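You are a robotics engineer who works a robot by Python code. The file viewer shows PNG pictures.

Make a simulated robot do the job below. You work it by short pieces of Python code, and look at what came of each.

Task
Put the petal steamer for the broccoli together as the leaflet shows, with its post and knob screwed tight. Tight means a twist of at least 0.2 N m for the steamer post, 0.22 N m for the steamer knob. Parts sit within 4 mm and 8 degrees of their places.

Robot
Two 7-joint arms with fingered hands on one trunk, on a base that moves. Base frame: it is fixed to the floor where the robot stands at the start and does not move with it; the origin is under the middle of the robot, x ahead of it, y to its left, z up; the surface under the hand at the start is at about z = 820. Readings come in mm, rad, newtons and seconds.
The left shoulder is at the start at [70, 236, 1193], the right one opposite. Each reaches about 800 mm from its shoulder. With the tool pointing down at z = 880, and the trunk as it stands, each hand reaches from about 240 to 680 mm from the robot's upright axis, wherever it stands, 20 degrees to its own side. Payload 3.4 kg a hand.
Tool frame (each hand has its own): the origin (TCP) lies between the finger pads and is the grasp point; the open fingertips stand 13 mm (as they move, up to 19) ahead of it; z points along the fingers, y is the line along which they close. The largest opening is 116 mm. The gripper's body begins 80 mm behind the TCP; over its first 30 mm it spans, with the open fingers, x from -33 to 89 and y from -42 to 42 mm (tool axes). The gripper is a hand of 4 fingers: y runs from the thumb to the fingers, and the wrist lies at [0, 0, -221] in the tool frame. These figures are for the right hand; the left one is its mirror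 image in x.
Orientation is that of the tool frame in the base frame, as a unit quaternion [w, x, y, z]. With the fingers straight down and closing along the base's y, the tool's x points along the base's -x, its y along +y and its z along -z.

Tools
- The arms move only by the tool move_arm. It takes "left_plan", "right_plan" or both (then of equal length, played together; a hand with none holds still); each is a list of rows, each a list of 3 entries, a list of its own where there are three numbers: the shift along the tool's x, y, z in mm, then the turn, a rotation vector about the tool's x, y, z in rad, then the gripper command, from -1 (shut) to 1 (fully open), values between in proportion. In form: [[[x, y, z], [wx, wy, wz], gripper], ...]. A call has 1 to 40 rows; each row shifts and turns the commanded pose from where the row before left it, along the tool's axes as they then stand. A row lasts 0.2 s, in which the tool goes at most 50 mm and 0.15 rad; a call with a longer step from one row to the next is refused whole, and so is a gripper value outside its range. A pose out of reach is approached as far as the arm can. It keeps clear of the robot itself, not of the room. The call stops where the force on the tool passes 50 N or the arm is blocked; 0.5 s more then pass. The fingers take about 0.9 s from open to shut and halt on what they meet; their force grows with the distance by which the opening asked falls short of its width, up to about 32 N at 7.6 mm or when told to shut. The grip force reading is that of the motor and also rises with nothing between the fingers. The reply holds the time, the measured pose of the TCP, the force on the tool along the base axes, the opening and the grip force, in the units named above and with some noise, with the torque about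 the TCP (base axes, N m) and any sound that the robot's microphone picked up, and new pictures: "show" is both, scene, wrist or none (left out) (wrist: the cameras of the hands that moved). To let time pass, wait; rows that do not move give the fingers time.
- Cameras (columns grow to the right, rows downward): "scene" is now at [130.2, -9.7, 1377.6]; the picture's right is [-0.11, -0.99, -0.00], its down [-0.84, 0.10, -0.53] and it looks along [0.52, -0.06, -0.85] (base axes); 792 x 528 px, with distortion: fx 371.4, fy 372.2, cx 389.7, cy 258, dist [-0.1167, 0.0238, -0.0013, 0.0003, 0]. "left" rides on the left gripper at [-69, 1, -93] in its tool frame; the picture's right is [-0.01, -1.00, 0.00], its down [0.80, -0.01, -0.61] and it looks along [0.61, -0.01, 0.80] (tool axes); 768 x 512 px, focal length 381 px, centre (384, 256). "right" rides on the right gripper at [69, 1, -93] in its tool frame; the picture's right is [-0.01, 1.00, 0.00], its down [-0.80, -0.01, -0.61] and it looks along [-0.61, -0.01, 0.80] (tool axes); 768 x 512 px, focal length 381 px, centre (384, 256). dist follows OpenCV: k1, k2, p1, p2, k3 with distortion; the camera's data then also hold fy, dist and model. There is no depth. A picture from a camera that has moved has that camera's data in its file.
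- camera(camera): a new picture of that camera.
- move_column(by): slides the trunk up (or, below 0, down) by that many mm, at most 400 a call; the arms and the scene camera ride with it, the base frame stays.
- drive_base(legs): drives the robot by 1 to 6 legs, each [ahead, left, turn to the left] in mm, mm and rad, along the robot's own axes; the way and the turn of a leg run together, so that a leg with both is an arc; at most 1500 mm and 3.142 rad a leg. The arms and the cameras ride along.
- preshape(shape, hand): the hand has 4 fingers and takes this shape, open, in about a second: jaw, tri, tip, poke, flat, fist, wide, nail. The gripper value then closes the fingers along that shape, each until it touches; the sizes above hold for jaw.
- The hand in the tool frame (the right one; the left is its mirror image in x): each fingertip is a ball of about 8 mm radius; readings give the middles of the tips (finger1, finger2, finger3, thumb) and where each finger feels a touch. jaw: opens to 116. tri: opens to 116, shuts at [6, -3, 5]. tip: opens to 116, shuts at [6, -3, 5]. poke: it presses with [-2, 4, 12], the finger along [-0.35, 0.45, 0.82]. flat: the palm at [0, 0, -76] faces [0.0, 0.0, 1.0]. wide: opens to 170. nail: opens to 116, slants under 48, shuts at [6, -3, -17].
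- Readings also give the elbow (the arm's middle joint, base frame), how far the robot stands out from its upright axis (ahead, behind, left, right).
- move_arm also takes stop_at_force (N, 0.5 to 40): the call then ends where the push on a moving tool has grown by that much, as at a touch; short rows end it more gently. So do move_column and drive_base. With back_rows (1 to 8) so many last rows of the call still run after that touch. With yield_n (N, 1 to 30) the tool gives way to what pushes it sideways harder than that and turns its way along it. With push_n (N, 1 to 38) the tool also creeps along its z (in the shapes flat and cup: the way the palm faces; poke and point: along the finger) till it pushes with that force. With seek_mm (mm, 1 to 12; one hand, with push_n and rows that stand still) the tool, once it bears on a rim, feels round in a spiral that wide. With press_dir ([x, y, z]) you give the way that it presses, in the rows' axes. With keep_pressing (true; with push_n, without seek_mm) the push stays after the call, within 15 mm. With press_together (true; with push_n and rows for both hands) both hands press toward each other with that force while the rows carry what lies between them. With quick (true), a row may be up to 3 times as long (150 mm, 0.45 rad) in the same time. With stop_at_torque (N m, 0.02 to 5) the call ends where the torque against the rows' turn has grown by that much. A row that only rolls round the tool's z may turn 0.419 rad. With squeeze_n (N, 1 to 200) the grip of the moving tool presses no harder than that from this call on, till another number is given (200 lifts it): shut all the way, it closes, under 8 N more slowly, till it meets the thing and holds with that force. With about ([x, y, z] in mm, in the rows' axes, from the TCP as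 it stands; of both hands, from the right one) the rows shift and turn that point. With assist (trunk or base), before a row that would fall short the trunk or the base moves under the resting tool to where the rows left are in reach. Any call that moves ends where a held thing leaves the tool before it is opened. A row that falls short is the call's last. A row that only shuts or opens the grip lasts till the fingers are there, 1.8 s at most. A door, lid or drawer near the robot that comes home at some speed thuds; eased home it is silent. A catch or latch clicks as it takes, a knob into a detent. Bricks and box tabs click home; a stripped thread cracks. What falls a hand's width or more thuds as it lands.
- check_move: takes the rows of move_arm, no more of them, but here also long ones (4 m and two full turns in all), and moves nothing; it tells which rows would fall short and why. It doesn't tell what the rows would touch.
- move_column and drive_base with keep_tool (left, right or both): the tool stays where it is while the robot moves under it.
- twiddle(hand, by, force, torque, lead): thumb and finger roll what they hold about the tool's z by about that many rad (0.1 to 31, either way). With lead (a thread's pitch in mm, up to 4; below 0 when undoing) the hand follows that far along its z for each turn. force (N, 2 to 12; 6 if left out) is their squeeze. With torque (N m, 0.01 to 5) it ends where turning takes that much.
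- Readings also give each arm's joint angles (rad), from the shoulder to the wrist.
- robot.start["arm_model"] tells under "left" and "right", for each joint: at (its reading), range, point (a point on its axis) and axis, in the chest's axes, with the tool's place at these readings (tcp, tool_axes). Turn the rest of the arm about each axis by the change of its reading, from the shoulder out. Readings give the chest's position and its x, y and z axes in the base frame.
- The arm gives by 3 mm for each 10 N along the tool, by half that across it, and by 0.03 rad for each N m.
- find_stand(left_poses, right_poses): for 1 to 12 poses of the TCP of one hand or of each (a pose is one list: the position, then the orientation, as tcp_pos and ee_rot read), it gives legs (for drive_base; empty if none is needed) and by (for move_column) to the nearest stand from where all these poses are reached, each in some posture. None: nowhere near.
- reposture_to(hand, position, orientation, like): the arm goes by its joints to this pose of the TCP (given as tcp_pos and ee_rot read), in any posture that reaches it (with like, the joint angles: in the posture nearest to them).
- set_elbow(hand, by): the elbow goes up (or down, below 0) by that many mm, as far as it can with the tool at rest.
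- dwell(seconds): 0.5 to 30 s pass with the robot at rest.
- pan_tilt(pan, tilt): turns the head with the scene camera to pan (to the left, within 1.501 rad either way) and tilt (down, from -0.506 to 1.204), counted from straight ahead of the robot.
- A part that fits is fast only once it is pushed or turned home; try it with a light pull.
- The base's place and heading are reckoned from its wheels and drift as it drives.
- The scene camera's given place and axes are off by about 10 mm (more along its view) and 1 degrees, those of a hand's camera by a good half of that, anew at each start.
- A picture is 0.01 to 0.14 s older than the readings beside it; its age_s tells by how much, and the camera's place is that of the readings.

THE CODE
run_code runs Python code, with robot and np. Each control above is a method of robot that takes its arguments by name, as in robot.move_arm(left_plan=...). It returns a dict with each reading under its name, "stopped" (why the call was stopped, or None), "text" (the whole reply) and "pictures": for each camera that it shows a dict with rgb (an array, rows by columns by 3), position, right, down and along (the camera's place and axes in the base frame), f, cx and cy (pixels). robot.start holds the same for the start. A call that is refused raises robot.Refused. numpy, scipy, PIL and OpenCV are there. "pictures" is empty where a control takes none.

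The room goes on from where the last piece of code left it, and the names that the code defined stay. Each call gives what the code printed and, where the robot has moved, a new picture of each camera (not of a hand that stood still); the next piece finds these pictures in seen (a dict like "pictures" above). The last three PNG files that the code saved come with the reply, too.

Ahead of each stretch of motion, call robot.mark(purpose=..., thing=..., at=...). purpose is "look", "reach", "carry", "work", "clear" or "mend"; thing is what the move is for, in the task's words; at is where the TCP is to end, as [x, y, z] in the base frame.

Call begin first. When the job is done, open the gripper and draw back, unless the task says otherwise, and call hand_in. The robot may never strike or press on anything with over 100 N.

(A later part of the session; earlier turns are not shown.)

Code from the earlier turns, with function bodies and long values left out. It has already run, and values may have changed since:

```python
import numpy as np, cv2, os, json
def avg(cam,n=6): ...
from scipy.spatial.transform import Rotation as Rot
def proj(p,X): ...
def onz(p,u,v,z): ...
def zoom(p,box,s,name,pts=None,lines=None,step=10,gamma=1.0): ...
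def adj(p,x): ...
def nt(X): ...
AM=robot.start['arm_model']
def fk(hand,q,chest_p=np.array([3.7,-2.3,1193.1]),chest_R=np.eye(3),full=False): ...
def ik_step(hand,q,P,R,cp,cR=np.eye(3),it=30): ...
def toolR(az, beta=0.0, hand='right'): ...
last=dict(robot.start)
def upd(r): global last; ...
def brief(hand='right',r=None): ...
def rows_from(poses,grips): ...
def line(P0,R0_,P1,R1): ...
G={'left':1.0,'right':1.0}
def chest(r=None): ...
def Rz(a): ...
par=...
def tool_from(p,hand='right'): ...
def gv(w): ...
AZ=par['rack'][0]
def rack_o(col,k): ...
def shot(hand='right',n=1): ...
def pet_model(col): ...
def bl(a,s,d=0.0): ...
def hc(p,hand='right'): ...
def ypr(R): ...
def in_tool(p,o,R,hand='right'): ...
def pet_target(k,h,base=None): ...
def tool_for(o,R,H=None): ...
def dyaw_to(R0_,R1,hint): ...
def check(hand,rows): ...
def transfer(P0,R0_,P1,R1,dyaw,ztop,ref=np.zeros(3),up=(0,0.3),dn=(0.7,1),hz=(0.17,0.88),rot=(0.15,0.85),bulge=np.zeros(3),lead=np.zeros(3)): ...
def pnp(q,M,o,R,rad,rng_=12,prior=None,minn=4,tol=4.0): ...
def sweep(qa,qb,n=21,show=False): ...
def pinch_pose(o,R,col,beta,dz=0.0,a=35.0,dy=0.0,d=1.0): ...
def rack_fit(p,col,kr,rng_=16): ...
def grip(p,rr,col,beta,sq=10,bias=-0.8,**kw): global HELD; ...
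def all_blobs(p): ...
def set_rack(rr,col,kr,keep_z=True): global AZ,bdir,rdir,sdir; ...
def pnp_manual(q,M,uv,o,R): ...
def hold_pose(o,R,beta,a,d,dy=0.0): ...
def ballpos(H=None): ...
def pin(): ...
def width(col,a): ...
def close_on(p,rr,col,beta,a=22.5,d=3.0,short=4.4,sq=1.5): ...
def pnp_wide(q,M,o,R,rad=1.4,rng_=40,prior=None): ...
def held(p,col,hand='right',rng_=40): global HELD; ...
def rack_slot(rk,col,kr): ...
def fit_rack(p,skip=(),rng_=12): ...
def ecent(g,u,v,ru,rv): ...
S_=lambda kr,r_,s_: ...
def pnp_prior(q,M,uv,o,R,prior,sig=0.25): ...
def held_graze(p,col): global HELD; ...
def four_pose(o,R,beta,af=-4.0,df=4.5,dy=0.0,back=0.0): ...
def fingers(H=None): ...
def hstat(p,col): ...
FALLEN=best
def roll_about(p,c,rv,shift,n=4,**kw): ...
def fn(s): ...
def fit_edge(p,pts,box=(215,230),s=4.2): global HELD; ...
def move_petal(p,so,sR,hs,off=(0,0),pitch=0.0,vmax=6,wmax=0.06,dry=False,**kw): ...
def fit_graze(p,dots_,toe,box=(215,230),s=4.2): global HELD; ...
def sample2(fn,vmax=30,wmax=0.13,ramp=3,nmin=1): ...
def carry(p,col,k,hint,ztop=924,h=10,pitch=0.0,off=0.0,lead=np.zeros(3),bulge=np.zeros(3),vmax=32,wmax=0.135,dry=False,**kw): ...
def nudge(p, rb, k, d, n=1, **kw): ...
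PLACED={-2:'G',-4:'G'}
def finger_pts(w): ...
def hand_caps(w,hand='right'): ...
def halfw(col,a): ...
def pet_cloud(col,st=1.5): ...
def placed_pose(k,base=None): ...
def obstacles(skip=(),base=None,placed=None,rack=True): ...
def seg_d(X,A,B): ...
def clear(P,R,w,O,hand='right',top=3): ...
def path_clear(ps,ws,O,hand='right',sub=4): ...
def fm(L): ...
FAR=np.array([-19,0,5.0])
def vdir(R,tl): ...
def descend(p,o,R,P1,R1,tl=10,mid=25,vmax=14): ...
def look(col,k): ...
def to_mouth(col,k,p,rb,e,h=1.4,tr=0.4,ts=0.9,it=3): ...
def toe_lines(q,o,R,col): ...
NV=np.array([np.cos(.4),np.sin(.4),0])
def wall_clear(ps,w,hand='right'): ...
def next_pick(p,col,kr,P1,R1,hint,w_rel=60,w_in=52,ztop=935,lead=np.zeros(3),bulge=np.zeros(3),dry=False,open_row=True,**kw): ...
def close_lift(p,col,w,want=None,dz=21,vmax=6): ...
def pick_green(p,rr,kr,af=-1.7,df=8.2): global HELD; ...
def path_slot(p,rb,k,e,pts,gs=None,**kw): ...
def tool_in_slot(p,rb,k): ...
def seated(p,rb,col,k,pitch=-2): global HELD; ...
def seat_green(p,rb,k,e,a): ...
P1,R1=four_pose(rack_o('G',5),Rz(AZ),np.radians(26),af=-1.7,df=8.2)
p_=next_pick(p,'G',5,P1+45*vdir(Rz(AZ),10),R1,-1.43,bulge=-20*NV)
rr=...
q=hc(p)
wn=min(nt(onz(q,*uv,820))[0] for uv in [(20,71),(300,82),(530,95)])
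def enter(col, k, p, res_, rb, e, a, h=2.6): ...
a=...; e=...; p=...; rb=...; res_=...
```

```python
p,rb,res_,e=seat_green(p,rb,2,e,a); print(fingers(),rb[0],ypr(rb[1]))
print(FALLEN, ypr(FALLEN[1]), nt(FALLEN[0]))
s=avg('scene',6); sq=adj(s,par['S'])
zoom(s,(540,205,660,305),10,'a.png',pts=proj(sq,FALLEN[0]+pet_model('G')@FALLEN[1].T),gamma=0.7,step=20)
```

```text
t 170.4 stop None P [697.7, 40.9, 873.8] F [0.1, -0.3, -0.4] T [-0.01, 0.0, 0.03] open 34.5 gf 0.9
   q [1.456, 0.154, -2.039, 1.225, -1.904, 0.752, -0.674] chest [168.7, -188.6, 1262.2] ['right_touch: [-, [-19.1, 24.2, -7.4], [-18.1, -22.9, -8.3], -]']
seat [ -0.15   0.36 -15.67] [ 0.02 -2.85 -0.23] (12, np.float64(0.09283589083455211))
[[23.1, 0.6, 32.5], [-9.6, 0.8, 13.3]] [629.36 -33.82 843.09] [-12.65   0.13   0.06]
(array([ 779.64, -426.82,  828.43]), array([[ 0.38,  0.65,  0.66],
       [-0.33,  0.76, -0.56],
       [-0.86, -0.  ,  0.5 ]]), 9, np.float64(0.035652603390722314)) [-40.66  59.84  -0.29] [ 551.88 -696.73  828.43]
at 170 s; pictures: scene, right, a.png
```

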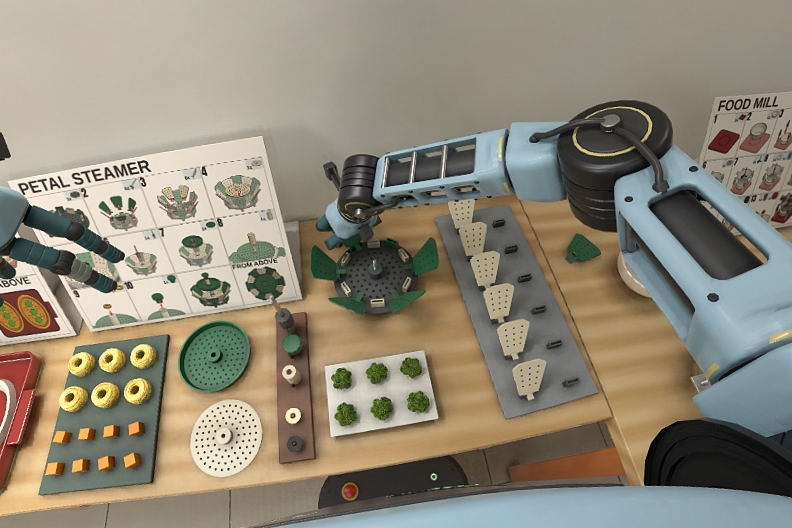

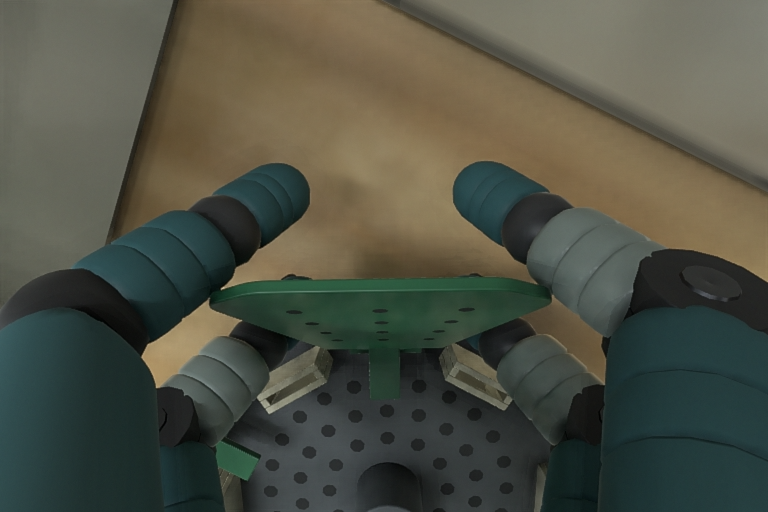

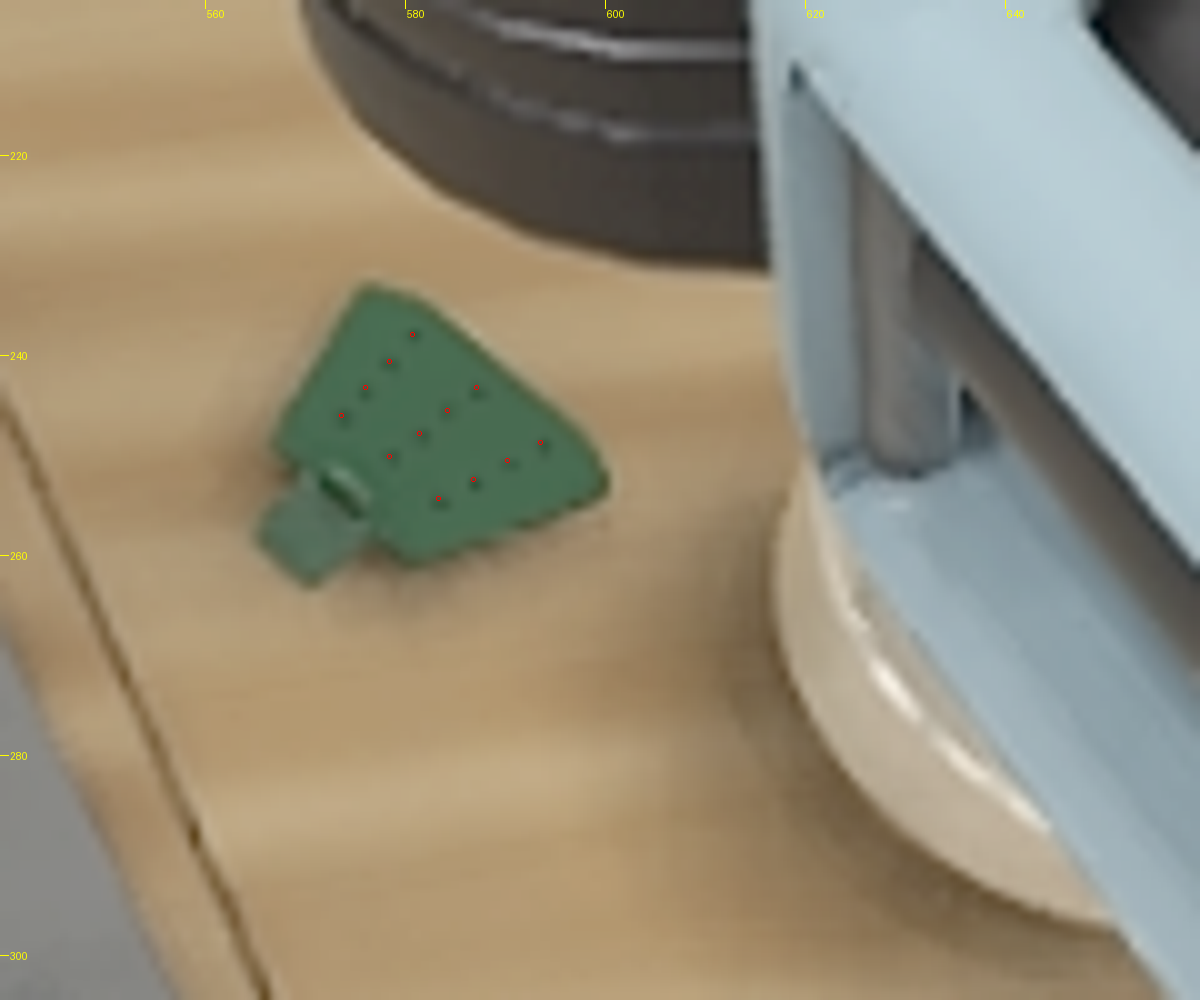

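```python
PLACED[2]='G'; BASE=[np.array([629.0,-35.2,842.6]),np.radians(-12.63)]
print(np.round(AM['right']['range'],2))
Ry=lambda a:Rot.from_rotvec([0,a,0]).as_matrix()
NEAR=np.array([19,0,5.0]); TOE=np.array([-22.5,0,-14.8])
def toe_tool(o,R,psi):
    c,s_=np.cos(psi),np.sin(psi); Rt=R@np.array([[s_,c,0],[0,0,1],[c,-s_,0]]).T
    return o+R@TOE-Rt@NEAR,Rt
def slot_top(col,k): return rack_o(col,k)+Rz(AZ)@np.array([-10.3,0,-17.0])
def lay_pose(k,pitch,asup=20,ds=0,gap=0.0):
    # petal top toward the robot, its back on the wall-side top edge of rack socket k
    R=Rz(AZ+np.pi)@Ry(pitch); E=slot_top('G',k)+Rz(AZ)@np.array([3.9,ds,gap]); return E-R@bl(asup,0,2.4),R
def cradle2(o,R,beta,af,df,dy=0):
    Rt=R@toolR(0.0,beta); return o+R@bl(af,dy,df)-Rt@FAR,Rt
cp,cR=chest(); q0=np.array(last['right_joint angles'])
def ik_path(q,poses,hand='right',n=8):
    out=[]; P0,R0_=fk(hand,q,cp,cR)
    for P1,R1,hint in poses:
        dy=dyaw_to(R0_,R1,hint); rv=Rot.from_matrix((Rz(-dy)@R1)@R0_.T).as_rotvec()
        for s_ in np.linspace(0,1,n+1)[1:]:
            q,err=ik_step(hand,q,P0+(P1-P0)*s_,Rz(dy*s_)@Rot.from_rotvec(rv*s_).as_matrix()@R0_,cp,cR)
        out.append((q.round(2).tolist(),round(float(err),4))); P0,R0_=P1,R1
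    return out
O=obstacles(); O['rs']=np.concatenate([slot_top('G',k)+np.array([[r,s_,z] for r in (-2.7,2.7) for s_ in np.linspace(-10.7,10.7,7) for z in (-1.2,-7)])@Rz(AZ).T for k in range(6)])
for psi in (0,15,30):
    Pa,Ra=toe_tool(FALLEN[0],FALLEN[1],np.radians(psi))
    for k in (0,1,2):
        o,R=lay_pose(k,np.radians(59),ds=-3); Pb,Rb=toe_tool(o,R,np.radians(psi))
        print(psi,k,ik_path(q0,[(Pa,Ra,0),(Pb,Rb,-2)]),fm(clear(Pb,Rb,16,O,top=2)))
for k in (0,1,2):
    o,R=lay_pose(k,np.radians(47),ds=-3)
    for beta in (0,10,20):
        P,Rt=cradle2(o,R,np.radians(beta),7,6); print(k,beta,nt(P+Rt@FAR).round(1),fm(clear(P,Rt,56,O)))
```

```text
[[-1.15  2.97]
 [-0.4   2.57]
 [-2.57  2.57]
 [ 0.03  2.51]
 [-2.86  2.86]
 [-2.01  2.01]
 [-3.    3.  ]]
0 0 [([1.7, 1.02, -2.51, 1.76, -2.28, 1.0, -0.89], 0.0001), ([1.61, 1.04, -2.32, 1.85, -1.38, 1.29, 0.64], 0.0)] [(0.6, 'rs', 'th.tip'), (7.3, 'C0', 'f2.mid')]
0 1 [([1.7, 1.02, -2.51, 1.76, -2.28, 1.0, -0.89], 0.0001), ([1.57, 0.85, -2.26, 1.56, -1.23, 1.34, 0.51], 0.0)] [(0.6, 'rs', 'th.tip'), (7.3, 'C1', 'f2.mid')]
0 2 [([1.7, 1.02, -2.51, 1.76, -2.28, 1.0, -0.89], 0.0001), ([1.5, 0.65, -2.2, 1.19, -1.12, 1.43, 0.35], 0.0)] [(0.6, 'rs', 'th.tip'), (7.3, 'C2', 'f2.mid')]
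15 0 [([1.65, 0.81, -2.46, 1.56, -1.95, 1.18, -1.01], 0.0001), ([1.62, 1.16, -2.33, 1.78, -1.16, 1.22, 0.4], 0.0)] [(0.6, 'rs', 'th.tip'), (12.8, 'C0', 'f2.tip')]
15 1 [([1.65, 0.81, -2.46, 1.56, -1.95, 1.18, -1.01], 0.0001), ([1.55, 0.95, -2.25, 1.48, -1.02, 1.29, 0.3], 0.0)] [(0.6, 'rs', 'th.tip'), (12.8, 'C1', 'f2.tip')]
15 2 [([1.65, 0.81, -2.46, 1.56, -1.95, 1.18, -1.01], 0.0001), ([1.46, 0.73, -2.16, 1.1, -0.92, 1.42, 0.17], 0.0)] [(0.6, 'rs', 'th.tip'), (12.8, 'C2', 'f2.tip')]
30 0 [([1.53, 0.61, -2.41, 1.24, -1.69, 1.38, -1.17], 0.0001), ([1.51, 1.25, -2.25, 1.66, -0.93, 1.23, 0.15], 0.0)] [(0.6, 'rs', 'th.tip'), (16.8, 'C0', 'f2.tip')]
30 1 [([1.53, 0.61, -2.41, 1.24, -1.69, 1.38, -1.17], 0.0001), ([1.43, 1.04, -2.14, 1.37, -0.82, 1.32, 0.1], 0.0)] [(0.6, 'rs', 'th.tip'), (16.8, 'C1', 'f2.tip')]
30 2 [([1.53, 0.61, -2.41, 1.24, -1.69, 1.38, -1.17], 0.0001), ([1.33, 0.8, -2.01, 0.95, -0.77, 1.49, 0.02], 0.0)] [(0.6, 'rs', 'th.tip'), (16.8, 'C2', 'f2.tip')]
0 0 [ 324.5 -567.5  837.1] [(3.1, 'C0', 'th.mid'), (16.9, 'rs', 'f3.tip'), (36.0, 'C1', 'th.tip')]
0 10 [ 324.5 -567.5  837.1] [(-0.0, 'C0', 'th.mid'), (17.1, 'rs', 'f3.tip'), (31.6, 'C1', 'th.tip')]
0 20 [ 324.5 -567.5  837.1] [(-2.8, 'C0', 'th.mid'), (17.1, 'rs', 'f3.tip'), (28.3, 'C1', 'th.tip')]
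1 0 [ 392.4 -564.7  837.1] [(1.7, 'C0', 'f3.prox'), (3.1, 'C1', 'th.mid'), (16.9, 'rs', 'f3.tip')]
1 10 [ 392.4 -564.7  837.1] [(-0.0, 'C1', 'th.mid'), (4.4, 'C0', 'f3.prox'), (17.1, 'rs', 'f3.tip')]
1 20 [ 392.4 -564.7  837.1] [(-2.8, 'C1', 'th.mid'), (11.6, 'C0', 'f3.prox'), (17.1, 'rs', 'f3.tip')]
2 0 [ 460.2 -561.9  837.1] [(1.7, 'C1', 'f3.prox'), (3.1, 'C2', 'th.mid'), (16.9, 'rs', 'f3.tip')]
2 10 [ 460.2 -561.9  837.1] [(-0.0, 'C2', 'th.mid'), (4.4, 'C1', 'f3.prox'), (17.1, 'rs', 'f3.tip')]
2 20 [ 460.2 -561.9  837.1] [(-2.8, 'C2', 'th.mid'), (11.6, 'C1', 'f3.prox'), (17.1, 'rs', 'f3.tip')]
at 170 s; pictures: none, as the robot has not moved
```

```python
for k in (0,1,2,3):
    o,R=lay_pose(k,np.radians(61),asup=18,ds=-5); Pb,Rb=toe_tool(o,R,np.radians(12)); Pa,Ra=toe_tool(FALLEN[0],FALLEN[1],np.radians(12))
    o2,R2=lay_pose(k,np.radians(46.5),asup=18,ds=-5); P,Rt=cradle2(o2,R2,np.radians(5),7,6)
    o3,R3=pet_target(0,-15.6); P3,Rt3=cradle2(o3,R3,np.radians(5),7,6)
    print(k,fm(clear(Pb,Rb,16,O,top=2)),fm(clear(P,Rt,56,O,top=2)))
    for x in ik_path(q0,[(Pa,Ra,0),(Pb,Rb,-2),(P,Rt,1.5),(P3,Rt3,2.5)]): print('    ',x)
print(fm(clear(P3,Rt3,60,obstacles())),wall_clear([(P3,Rt3)],60))
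```

```text
0 [(3.2, 'rs', 'th.tip'), (13.3, 'C0', 'f2.tip')] [(4.1, 'C0', 'th.mid'), (14.3, 'rs', 'f3.tip')]
     ([1.66, 0.85, -2.47, 1.61, -2.01, 1.15, -0.98], 0.0001)
     ([1.65, 1.18, -2.35, 1.84, -1.24, 1.21, 0.46], 0.0)
     ([1.81, 2.57, -2.57, 2.45, -2.86, 0.43, -1.23], 0.4439)
     ([1.47, 0.21, -1.98, 1.14, -1.57, 1.14, -3.0], 0.1329)
1 [(3.2, 'rs', 'th.tip'), (13.3, 'C1', 'f2.tip')] [(3.2, 'C0', 'f3.prox'), (4.1, 'C1', 'th.mid')]
     ([1.66, 0.85, -2.47, 1.61, -2.01, 1.15, -0.98], 0.0001)
     ([1.59, 0.97, -2.27, 1.56, -1.09, 1.26, 0.35], 0.0)
     ([1.53, 1.68, -2.57, 2.41, -2.86, 0.75, 0.12], 0.6296)
     ([1.47, 0.21, -1.98, 1.14, -1.57, 1.14, -3.0], 0.1329)
2 [(3.2, 'rs', 'th.tip'), (13.3, 'C2', 'f2.tip')] [(3.2, 'C1', 'f3.prox'), (4.1, 'C2', 'th.mid')]
     ([1.66, 0.85, -2.47, 1.61, -2.01, 1.15, -0.98], 0.0001)
     ([1.5, 0.76, -2.19, 1.19, -0.98, 1.37, 0.22], 0.0)
     ([-0.69, 0.75, 0.05, 2.2, -2.86, 0.74, -1.07], 0.0001)
     ([1.47, 0.21, -1.98, 1.14, -1.57, 1.14, -3.0], 0.1329)
3 [(3.2, 'rs', 'th.tip'), (13.3, 'C3', 'f2.tip')] [(3.2, 'C2', 'f3.prox'), (4.1, 'C3', 'th.mid')]
     ([1.66, 0.85, -2.47, 1.61, -2.01, 1.15, -0.98], 0.0001)
     ([1.34, 0.44, -2.09, 0.56, -0.92, 1.58, 0.01], 0.0)
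     ([-0.2, 1.08, -0.41, 2.02, -2.86, 0.73, -0.7], 0.0001)
     ([1.47, 0.21, -1.98, 1.14, -1.57, 1.14, -3.0], 0.1329)
[(7.8, 'sock', 'f1.tip'), (11.2, 'P-2', 'th.tip'), (11.2, 'P2', 'f1.tip')] 58.3
at 170 s; pictures: none, as the robot has not moved
```

```python
def toe_tool(o,R,psi):
    c,s_=np.cos(psi),np.sin(psi); Rt=R@np.array([[s_,-c,0],[0,0,-1],[c,s_,0]]).T
    return o+R@TOE-Rt@NEAR,Rt
def lay_pose(k,pitch,asup=18,ds=0,gap=0.0):
    R=Rz(AZ)@Ry(pitch); E=slot_top('G',k)+Rz(AZ)@np.array([-3.9,ds,gap]); return E-R@bl(asup,0,2.4),R
def seq_rows(P0,R0_,poses,g,n=4):
    ps=[(P0,R0_)]
    for P1,R1,hint,nn in poses:
        dy=dyaw_to(R0_,R1,hint); rv=Rot.from_matrix((Rz(-dy)@R1)@R0_.T).as_rotvec()
        ps+=[(P0+(P1-P0)*s_,Rz(dy*s_)@Rot.from_rotvec(rv*s_).as_matrix()@R0_) for s_ in np.linspace(0,1,nn+1)[1:]]; P0,R0_=P1,R1
    return rows_from(ps,[g]*len(ps))
P0,R0_=tool_from(p); up=np.array([0,0,70.])
for k in (1,2):
    o,R=lay_pose(k,np.radians(61),ds=-5); Pb,Rb=toe_tool(o,R,np.radians(12)); Pa,Ra=toe_tool(FALLEN[0],FALLEN[1],np.radians(12))
    o2,R2=lay_pose(k,np.radians(46.5),ds=-5); P,Rt=cradle2(o2,R2,np.radians(5),7,6)
    o3,R3=pet_target(0,-15.6); P3,Rt3=cradle2(o3,R3,np.radians(5),7,6)
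    print(k,fm(clear(Pb,Rb,16,O,top=2)),fm(clear(P,Rt,56,O,top=2)),wall_clear([(P,Rt)],56))
    for x in ik_path(q0,[(Pa,Ra,-3.1),(Pb,Rb,1),(P,Rt,-1.5),(P3,Rt3,-0.6)]): print('    ',x)
    S=[(P0+up,R0_,0,1),(Pa+up,Ra,-3.1,5),(Pa,Ra,0,1),(Pb+up,Rb,1,3),(Pb,Rb,0,1),(P+up,Rt,-1.5,3),(P,Rt,0,1),(P+up,Rt,0,1),(P3+up,Rt3,-0.6,4),(P3,Rt3,0,2)]
    print(check('right',seq_rows(P0,R0_,S,0)))
```

```text
1 [(3.2, 'rs', 'f1.tip'), (13.3, 'C0', 'f3.tip')] [(-2.4, 'C1', 'f2.prox'), (6.5, 'C0', 'f1.mid')] 185.0
     ([1.06, 1.22, -1.69, 1.79, -2.57, 1.02, 2.07], 0.0)
     ([1.37, 2.04, -2.43, 2.44, -2.75, 0.38, 0.84], 0.0001)
     ([1.63, 0.87, -2.49, 1.64, -1.13, 1.32, 2.02], 0.0)
     ([1.76, -0.03, -2.57, 1.14, -0.91, 0.82, 3.0], 0.0136)
right hand would fall short: row 10, 11, 12, 13, 14, 15 (row 10: joint 4 at its end (1 is at the shoulder); short by 71.0 mm and 0.297 rad; another posture of the arm reaches the last pose; with assist the robot looks for a place from which the rows are in reach)
right fingertips at the last pose, as now bent (base frame): [[687.0, -22.0, 875.0], [724.0, -30.0, 878.0], [713.0, -81.0, 878.0], [677.0, -73.0, 875.0]]
2 [(3.2, 'rs', 'f1.tip'), (13.3, 'C1', 'f3.tip')] [(-2.4, 'C2', 'f2.prox'), (6.5, 'C1', 'f1.mid')] 117.2
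     ([1.06, 1.22, -1.69, 1.79, -2.57, 1.02, 2.07], 0.0)
     ([0.84, 1.72, -1.78, 2.34, -2.79, 0.41, 1.2], 0.0)
     ([1.01, 0.86, -1.52, 1.32, -1.54, 1.78, 1.99], 0.0)
     ([1.0, 0.22, -1.18, 1.14, -2.26, 1.53, 3.0], 0.0001)
right hand would fall short: row 10 (row 10: joint 4 at its end (1 is at the shoulder); short by 7.0 mm and 0.035 rad; another posture of the arm reaches the last pose; with assist the robot looks for a place from which the rows are in reach)
right fingertips at the last pose, as now bent (base frame): [[687.0, -22.0, 875.0], [724.0, -30.0, 878.0], [713.0, -81.0, 878.0], [677.0, -73.0, 875.0]]
at 170 s; pictures: scene
```

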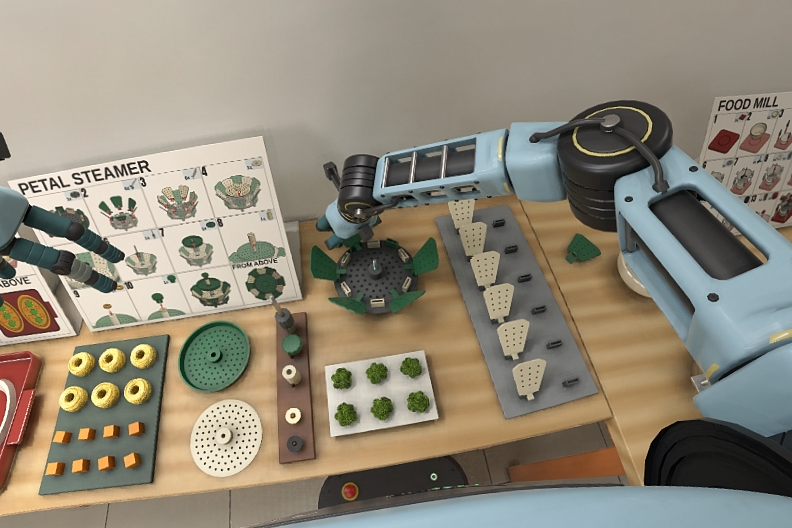

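```python
for k in (2,3):
  for ds in (-5,-7):
    o2,R2=lay_pose(k,np.radians(46.5),ds=ds)
    for beta in (-5,5,10,15,20):
        P,Rt=cradle2(o2,R2,np.radians(beta),7,6); P3,Rt3=cradle2(o3,R3,np.radians(beta),7,6)
        print(k,ds,beta,fm(clear(P,Rt,56,O,top=2)),wall_clear([(P,Rt)],56),'| ins',fm(clear(P3,Rt3,56,obstacles(),top=2)))
```

```text
2 -5 -5 [(-1.7, 'C2', 'f2.prox'), (10.6, 'C1', 'f1.mid')] 87.7 | ins [(14.4, 'sock', 'f1.tip'), (16.1, 'P-2', 'th.tip')]
2 -5 5 [(-2.4, 'C2', 'f2.prox'), (6.5, 'C1', 'f1.mid')] 117.2 | ins [(7.9, 'sock', 'f1.tip'), (12.9, 'P-2', 'th.tip')]
2 -5 10 [(-0.3, 'C2', 'f2.prox'), (4.1, 'C1', 'f1.mid')] 133.5 | ins [(4.6, 'sock', 'f1.tip'), (11.5, 'P-2', 'th.tip')]
2 -5 15 [(1.7, 'C1', 'f1.mid'), (2.8, 'C2', 'f2.prox')] 150.8 | ins [(1.2, 'sock', 'f1.tip'), (10.4, 'P-2', 'th.tip')]
2 -5 20 [(-0.4, 'C1', 'f1.mid'), (6.3, 'C2', 'f2.prox')] 168.8 | ins [(-2.0, 'sock', 'f1.tip'), (9.3, 'P-2', 'th.tip')]
2 -7 -5 [(0.1, 'C2', 'f2.prox'), (12.1, 'C1', 'f1.mid')] 87.6 | ins [(14.4, 'sock', 'f1.tip'), (16.1, 'P-2', 'th.tip')]
2 -7 5 [(-0.6, 'C2', 'f2.prox'), (8.0, 'C1', 'f1.mid')] 117.1 | ins [(7.9, 'sock', 'f1.tip'), (12.9, 'P-2', 'th.tip')]
2 -7 10 [(1.2, 'C2', 'f2.prox'), (5.7, 'C1', 'f1.mid')] 133.4 | ins [(4.6, 'sock', 'f1.tip'), (11.5, 'P-2', 'th.tip')]
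2 -7 15 [(3.4, 'C1', 'f1.mid'), (4.1, 'C2', 'f2.prox')] 150.7 | ins [(1.2, 'sock', 'f1.tip'), (10.4, 'P-2', 'th.tip')]
2 -7 20 [(1.1, 'C1', 'f1.prox'), (7.4, 'C2', 'f2.prox')] 168.7 | ins [(-2.0, 'sock', 'f1.tip'), (9.3, 'P-2', 'th.tip')]
3 -5 -5 [(-1.7, 'C3', 'f2.prox'), (10.6, 'C2', 'f1.mid')] 19.8 | ins [(14.4, 'sock', 'f1.tip'), (16.1, 'P-2', 'th.tip')]
3 -5 5 [(-2.4, 'C3', 'f2.prox'), (6.5, 'C2', 'f1.mid')] 49.3 | ins [(7.9, 'sock', 'f1.tip'), (12.9, 'P-2', 'th.tip')]
3 -5 10 [(-0.3, 'C3', 'f2.prox'), (4.1, 'C2', 'f1.mid')] 65.7 | ins [(4.6, 'sock', 'f1.tip'), (11.5, 'P-2', 'th.tip')]
3 -5 15 [(1.7, 'C2', 'f1.mid'), (2.8, 'C3', 'f2.prox')] 82.9 | ins [(1.2, 'sock', 'f1.tip'), (10.4, 'P-2', 'th.tip')]
3 -5 20 [(-0.4, 'C2', 'f1.mid'), (6.3, 'C3', 'f2.prox')] 101.0 | ins [(-2.0, 'sock', 'f1.tip'), (9.3, 'P-2', 'th.tip')]
3 -7 -5 [(0.1, 'C3', 'f2.prox'), (12.1, 'C2', 'f1.mid')] 19.7 | ins [(14.4, 'sock', 'f1.tip'), (16.1, 'P-2', 'th.tip')]
3 -7 5 [(-0.6, 'C3', 'f2.prox'), (8.0, 'C2', 'f1.mid')] 49.2 | ins [(7.9, 'sock', 'f1.tip'), (12.9, 'P-2', 'th.tip')]
3 -7 10 [(1.2, 'C3', 'f2.prox'), (5.7, 'C2', 'f1.mid')] 65.6 | ins [(4.6, 'sock', 'f1.tip'), (11.5, 'P-2', 'th.tip')]
3 -7 15 [(3.4, 'C2', 'f1.mid'), (4.1, 'C3', 'f2.prox')] 82.9 | ins [(1.2, 'sock', 'f1.tip'), (10.4, 'P-2', 'th.tip')]
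3 -7 20 [(1.1, 'C2', 'f1.prox'), (7.4, 'C3', 'f2.prox')] 100.9 | ins [(-2.0, 'sock', 'f1.tip'), (9.3, 'P-2', 'th.tip')]
at 170 s; pictures: none, as the robot has not moved
```

```python
def transit(p,P1,R1,hint,purpose,thing,at,w0=None,w1=None,ztop=935,ref=FAR,open_row=False,dry=False,vmax=42,wmax=0.145,ramp=1,O=None,hand='right',lead=np.zeros(3),bulge=np.zeros(3),minc=0.5,mv={},**kw):
    P0,R0_=tool_from(p,hand); w0=(G[hand]+1)*58 if w0 is None else w0; w1=w0 if w1 is None else w1
    fn=transfer(P0,R0_,P1,R1,dyaw_to(R0_,R1,hint),ztop,ref,lead=lead,bulge=bulge,**{**dict(up=(0,0.25),dn=(0.75,1),hz=(0.16,0.92),rot=(0.14,0.9)),**kw})
    ps=sample2(fn,vmax=vmax,wmax=wmax,ramp=ramp); n=len(ps)-1; ws=[w0]*(n//2)+[w1]*(n-n//2)
    rows=([[[0,0,0],[0,0,0],gv(w0)]] if open_row else [])+rows_from(ps,[gv(w) for w in ws])
    pc=fm(path_clear(ps,ws,O or obstacles(),hand,sub=3)); wc=wall_clear(ps,w0,hand); print(len(rows),'rows',pc,'wall',wc)
    t=check(hand,rows)
    if dry or 'fall short' in t or wc<8 or (pc and pc[0][0]<minc): print(t); return None
    robot.mark(purpose=purpose,thing=thing,at=np.round(at,1).tolist())
    G[hand]=gv(w1); upd(robot.move_arm(**{hand+'_plan':rows},**mv)); brief(hand)
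    shot(hand); return shot(hand,n=2)
PSI=np.radians(12)
Pa,Ra=toe_tool(FALLEN[0],FALLEN[1],PSI)
p_=transit(p,Pa-32*Ra[:,2],Ra,-3.1,"mend","fallen green petal",Pa,w0=60,w1=17,open_row=True,ztop=930,bulge=-25*NV,dn=(0.72,1))
if p_ is not None:
    p=p_; rf=pnp(hc(p),pet_model('G'),FALLEN[0],FALLEN[1],1.4,rng_=20,prior=np.array([5,5,3,.02,.02,.05])); print(rf[0],ypr(rf[1]),rf[2:])
```

```text
26 rows [(2.1, 'P2', 'f2.tip', 1.0), (4.6, 'P-2', 'f2.tip', 9.0), (7.5, 'P4', 'f3.mid', 0.0), (17.7, 'sock', 'f2.tip', 0.0), (21.7, 'C3', 'f2.tip', 16.7)] wall 26.0
t 177.5 stop None P [751.3, -388.8, 876.7] F [-0.5, -0.3, 0.5] T [0.0, 0.0, -0.02] open 16.5 gf 0.1
   q [1.421, 1.262, -2.047, 1.941, -2.532, 1.061, 2.161] chest [168.0, -189.1, 1259.8] []
[ 780.1  -425.54  827.09] [-39.94  59.78   0.36] (12, np.float64(0.042095035063722565))
at 177 s; pictures: scene, right
```

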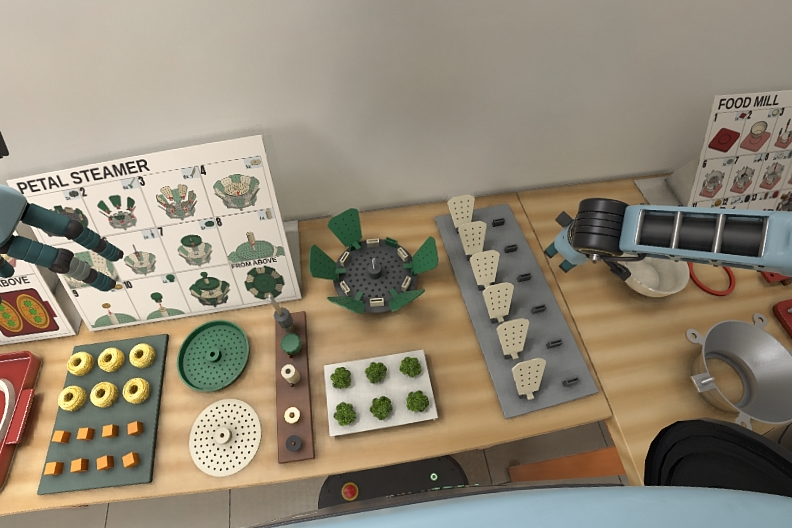

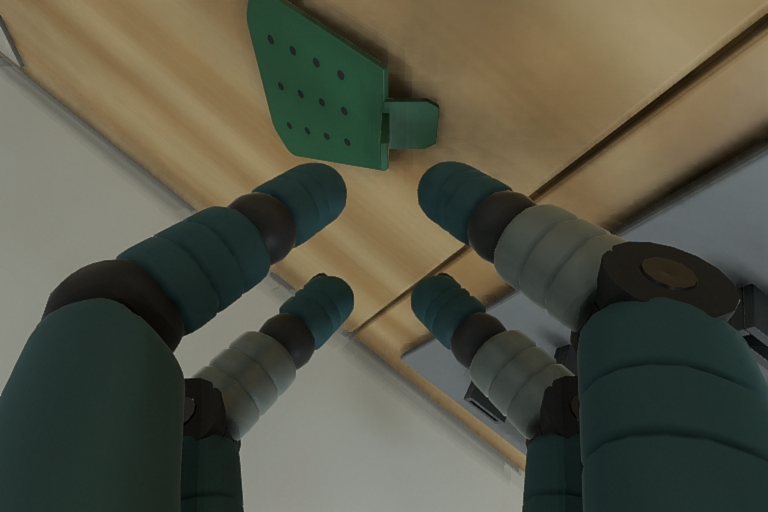

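```python
q=hc(p); T=lambda L:proj(q,rf[0]+np.array(L,float)@rf[1].T)
L=[T([[-10,-5,-13.5],[-28.1,-5,-13.5],[-28.1,5,-13.5],[-10,5,-13.5]]),T([[-10,-5,-16.1],[-28.1,-5,-16.1],[-28.1,5,-16.1],[-10,5,-16.1]]),T([[-11.5,-8.85,-16],[-11.5,-8.85,-29],[-11.5,-7,-32.6],[-11.5,7,-32.6],[-11.5,8.85,-29],[-11.5,8.85,-16]])]
aa=np.array([-17.4,35,39,43,45]); hw=halfw('G',aa); L.append(T([bl(a_,h_) for a_,h_ in zip(aa,hw)]+[bl(a_,-h_) for a_,h_ in zip(aa[::-1],hw[::-1])]))
pp=shot(n=6)
zoom(pp,(230,0,460,180),6,'a.png',lines=L,gamma=0.55,step=20)
zoom(pp,(360,80,450,170),12,'b.png',gamma=0.55,step=10)
```

```text
at 177 s; pictures: a.png, b.png
```

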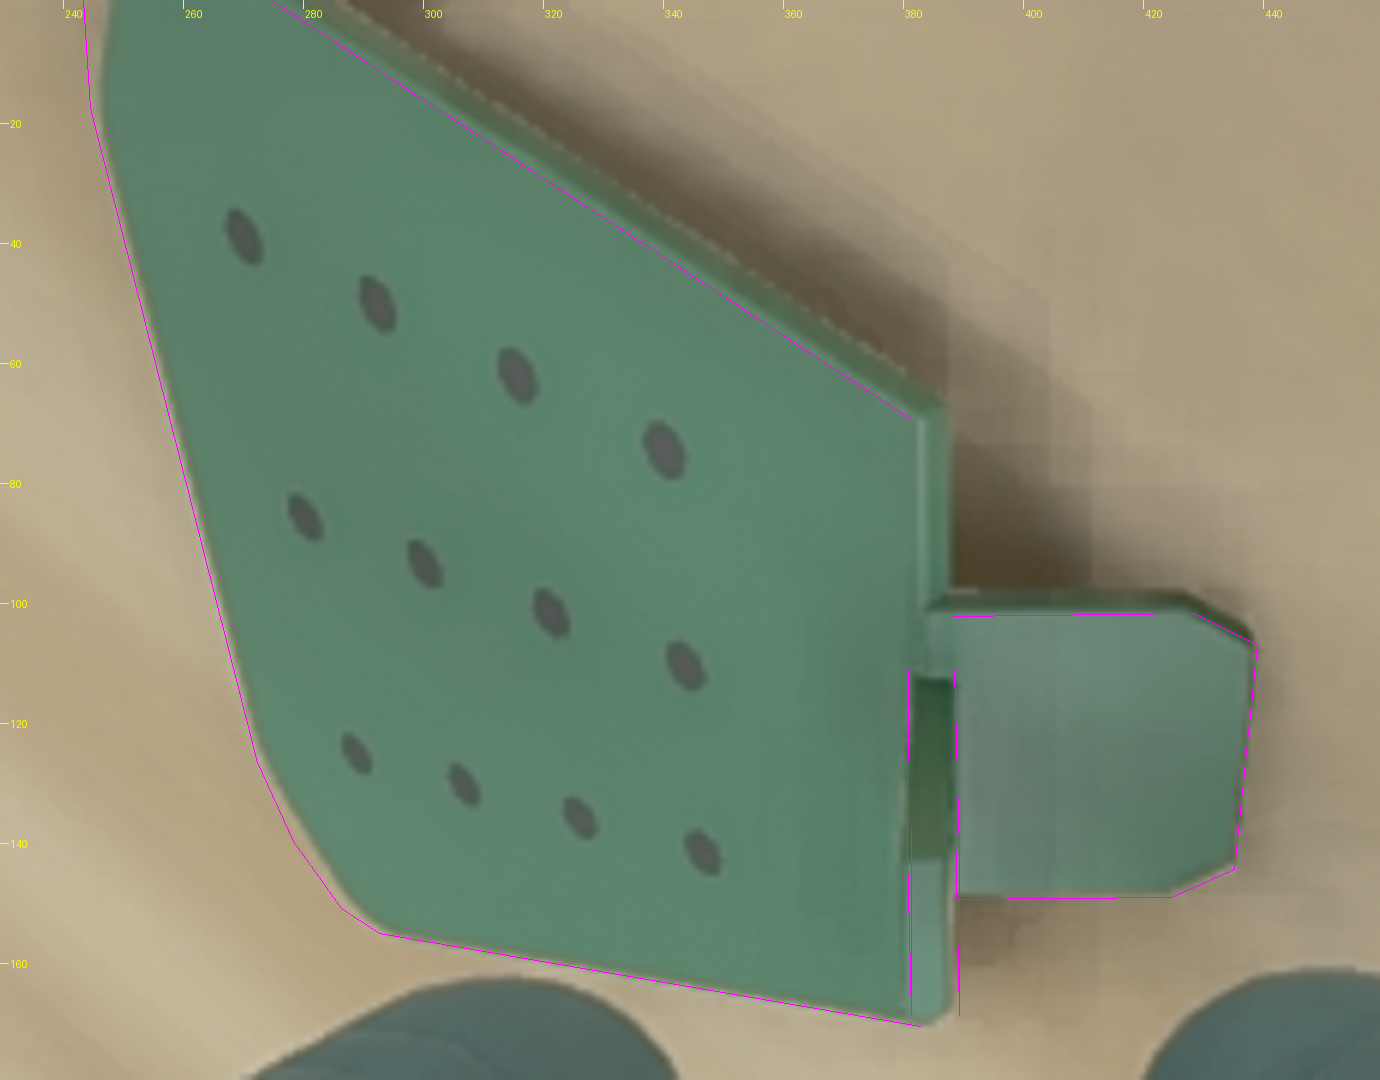

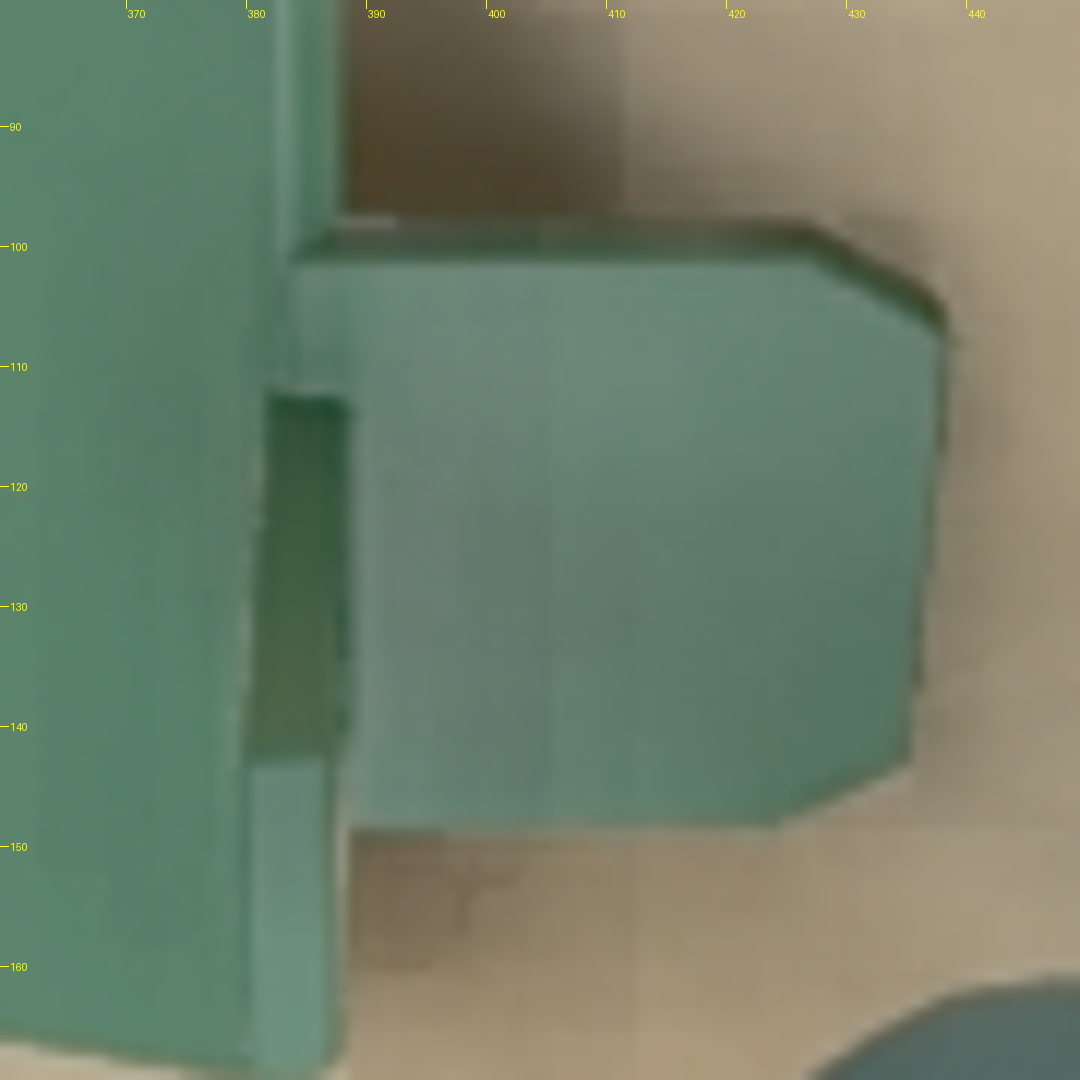

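```python
def halfw(col,a):
    w=width(col,np.minimum(a,36.3))/2
    return np.where(a<=36.3,w,w-(a-36.3)/8.7*(11.3 if col=='G' else 9.6))
PC={c:pet_cloud(c) for c in 'GC'}
NEAR=np.array([18.6,0.6,5.0]); TOE=np.array([-22.0,0,-14.4])
Pa,Ra=toe_tool(rf[0],rf[1],PSI); P0,R0_=tool_from(p); Pm=Pa-16*Ra[:,2]
fn=lambda s_:line(P0,R0_,Pm,Ra)(s_*2) if s_<0.5 else (Pm+(Pa-Pm)*(2*s_-1),Ra)
ps=sample2(fn,vmax=10,wmax=0.06,ramp=1); rows=rows_from(ps,[G['right']]*len(ps)); print(check('right',rows))
upd(robot.move_arm(right_plan=rows)); brief(); print(last['right_fingertips']); shot(); p=shot(n=3)
r2=pnp(hc(p),pet_model('G'),rf[0],rf[1],1.4,rng_=14,prior=np.array([3,3,3,.02,.02,.03])); print(r2[0]-rf[0],ypr(r2[1]),r2[2:])
P,R=tool_from(p); print('pinch point in petal',r2[1].T@(P+R@NEAR-r2[0]))
```

```text
every row is in reach
right fingertips at the last pose, as now bent (base frame): [[751.0, -402.0, 833.0], [772.0, -371.0, 839.0], [795.0, -390.0, 857.0], [774.0, -420.0, 850.0]]
t 179.0 stop None P [770.4, -396.4, 847.9] F [-0.2, -0.3, 0.3] T [0.04, 0.03, 0.0] open 16.5 gf 0.0
   q [1.412, 1.192, -2.108, 1.812, -2.538, 0.96, 2.182] chest [168.3, -190.8, 1258.9] []
[[19.3, 17.3, 5.1], [-19.1, 17.3, 4.5], [-19.0, -17.3, 5.2], [17.8, -17.8, 4.8]]
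[-1.73 -1.27  0.37] [-40.04  59.92   0.33] (9, np.float64(0.03690246096481977))
pinch point in petal [-21.95  -0.12 -12.75]
at 179 s; pictures: scene, right
```

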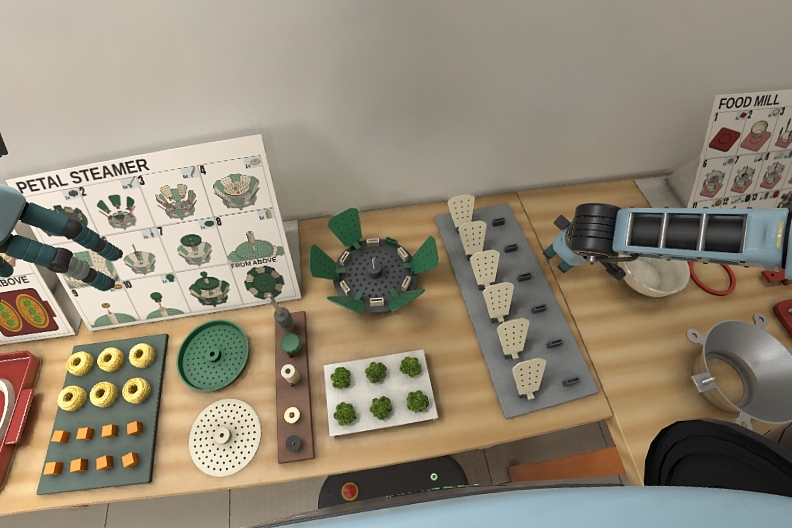

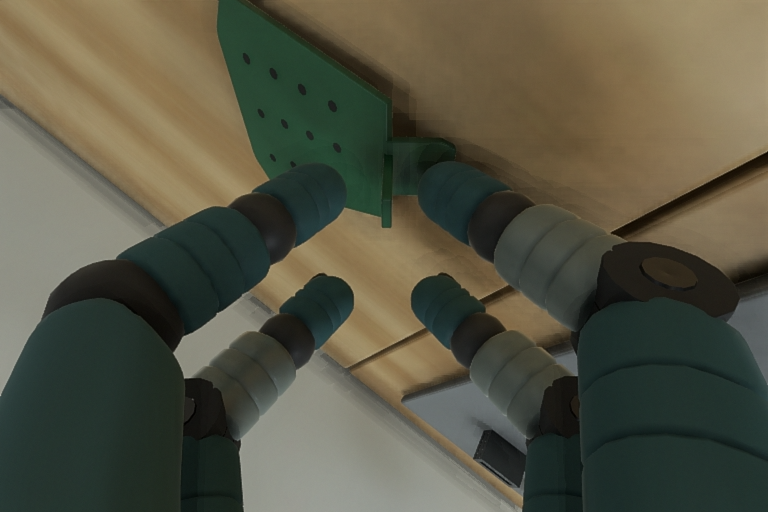

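```python
G['right']=-1.0
r=upd(robot.move_arm(right_plan=[[[0,1.2,0],[0,0,0],-1.0]]+[[[0,0,0],[0,0,0],-1.0]]*2,squeeze_n=3)); brief(); print(r['right_fingertips'])
shot(); p=shot(n=3)
r3=pnp(hc(p),pet_model('G'),r2[0],r2[1],1.4,rng_=25,prior=np.array([5,5,5,.1,.1,.1]),tol=5); print(r3[0]-r2[0],ypr(r3[1]),r3[2:])
P,R=tool_from(p); print('pinch point in petal',r3[1].T@(P+R@NEAR-r3[0]))
```

```text
t 180.2 stop None P [769.3, -393.4, 848.7] F [-0.3, -0.1, 1.0] T [0.0, -0.01, 0.0] open 0.0 gf 3.3
   q [1.41, 1.189, -2.107, 1.812, -2.538, 0.963, 2.183] chest [168.3, -190.9, 1258.9] ['right_touch: [[18.8, 2.8, 5.3], -, -, [18.7, 0.0, 4.4]]']
[[18.5, 9.2, 5.4], [-18.5, 7.0, 3.9], [-19.2, -7.6, 3.6], [17.7, -6.5, 5.0]]
[ 0.68  0.7  -0.06] [-39.94  59.64   0.49] (11, np.float64(0.09186449127821707))
pinch point in petal [-22.49   0.16 -12.92]
at 180 s; pictures: scene, right
```

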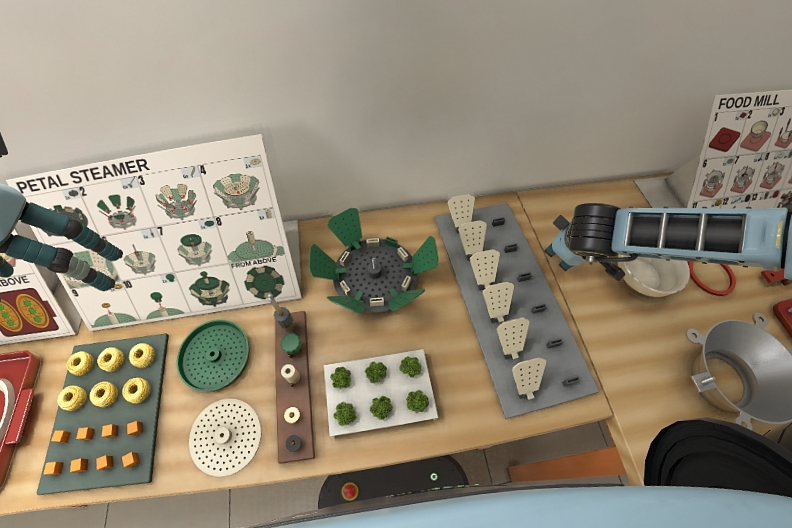

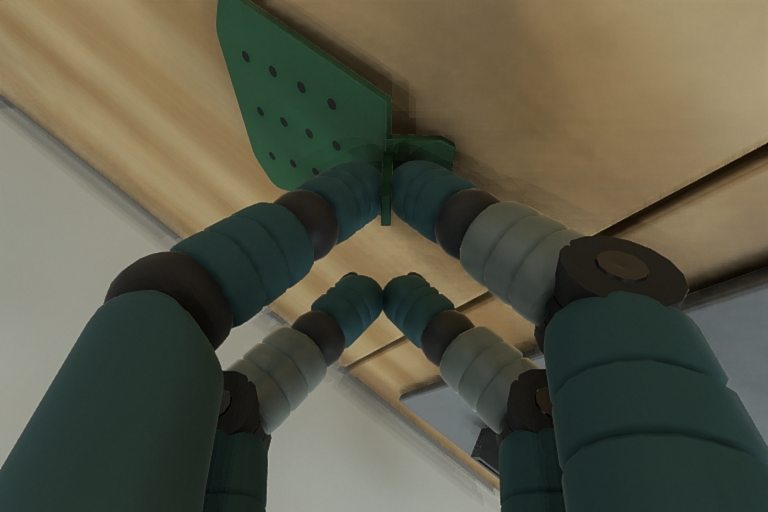

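```python
HELD=in_tool(p,*r3[:2]); P0,R0_=tool_from(p)
ps=sample2(line(P0,R0_,P0+[0,0,25],R0_),vmax=8,ramp=1)
upd(robot.move_arm(right_plan=rows_from(ps,[-1.0]*len(ps)))); brief(); shot(); p=shot(n=3)
r4=held(p,'G'); print(r4[0],ypr(r4[1]),r4[2:]); P,R=tool_from(p); print('pinch point in petal',r4[1].T@(P+R@NEAR-r4[0]))
```

```text
t 181.8 stop None P [769.5, -395.4, 873.4] F [-0.4, 0.0, 0.0] T [0.01, 0.0, 0.01] open 0.0 gf 3.1
   q [1.454, 1.244, -2.08, 1.876, -2.499, 1.011, 2.122] chest [168.3, -190.9, 1258.9] ['right_touch: [[19.1, 2.7, 4.5], -, -, [17.8, 0.6, 4.4]]']
[ 777.46 -426.9   850.68] [-40.29  60.7   -0.27] (11, np.float64(0.042882269032405246))
pinch point in petal [-22.32   0.21 -12.31]
at 182 s; pictures: scene, right
```

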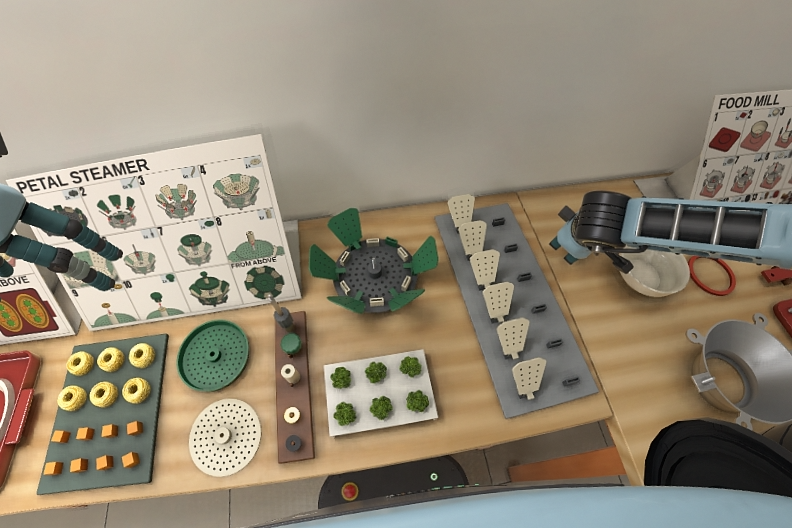

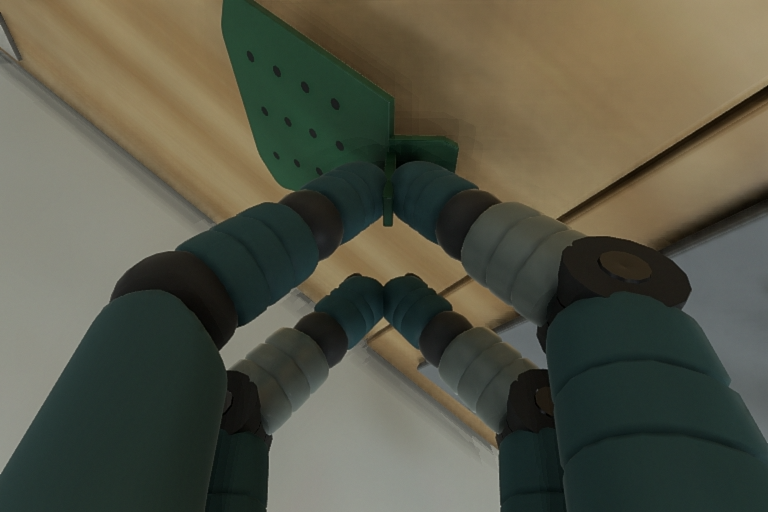

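```python
o,R=lay_pose(3,np.radians(60),asup=18,ds=-7,gap=9); Pb,Rb=tool_for(o,R)
O=obstacles(); O['rs']=np.concatenate([slot_top('G',k)+np.array([[r,s_,z] for r in (-2.7,2.7) for s_ in np.linspace(-10.7,10.7,7) for z in (-1.2,-7)])@Rz(AZ).T for k in range(6)])
p_=transit(p,Pb,Rb,1.15,"mend","fallen green petal",Pb-[0,0,9],w0=0,ztop=866,ref=HELD[0],O=O,vmax=25,wmax=0.13,ramp=2,bulge=-15*NV,hz=(0.1,0.92),rot=(0.0,0.8))
if p_ is not None:
    p=p_; r4=held(p,'G'); print(r4[0]-o,ypr(r4[1]),r4[2:]); rk=fit_rack(p); print(None if rk is None else (rk[0]-rack_o('G',2),ypr(rk[1]),rk[2:]))
```

```text
12 rows [(14.6, 'C2', 'f3.tip', 12.0), (17.9, 'C1', 'f2.prox', 12.0), (17.9, 'rs', 'f1.tip', 12.0), (53.8, 'C3', 'f3.tip', 12.0), (60.2, 'C0', 'f2.prox', 12.0)] wall 153.3
t 184.7 stop None P [642.0, -321.8, 878.3] F [0.6, 0.4, -0.4] T [0.03, -0.02, 0.0] open 0.0 gf 2.5
   q [1.346, 1.588, -2.087, 2.222, -2.48, 0.485, 0.988] chest [168.9, -191.3, 1257.9] ['right_touch: [[19.6, 3.2, 4.3], -, -, [18.1, 0.3, 5.4]]']
[2.11 2.14 1.85] [24.71 60.44 -0.49] (10, np.float64(0.03542652120455458))
(array([-0.22, -2.89, -0.95]), array([25.26,  0.12, -0.03]), (25, np.float64(0.07915946248710717)))
at 185 s; pictures: scene, right
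```

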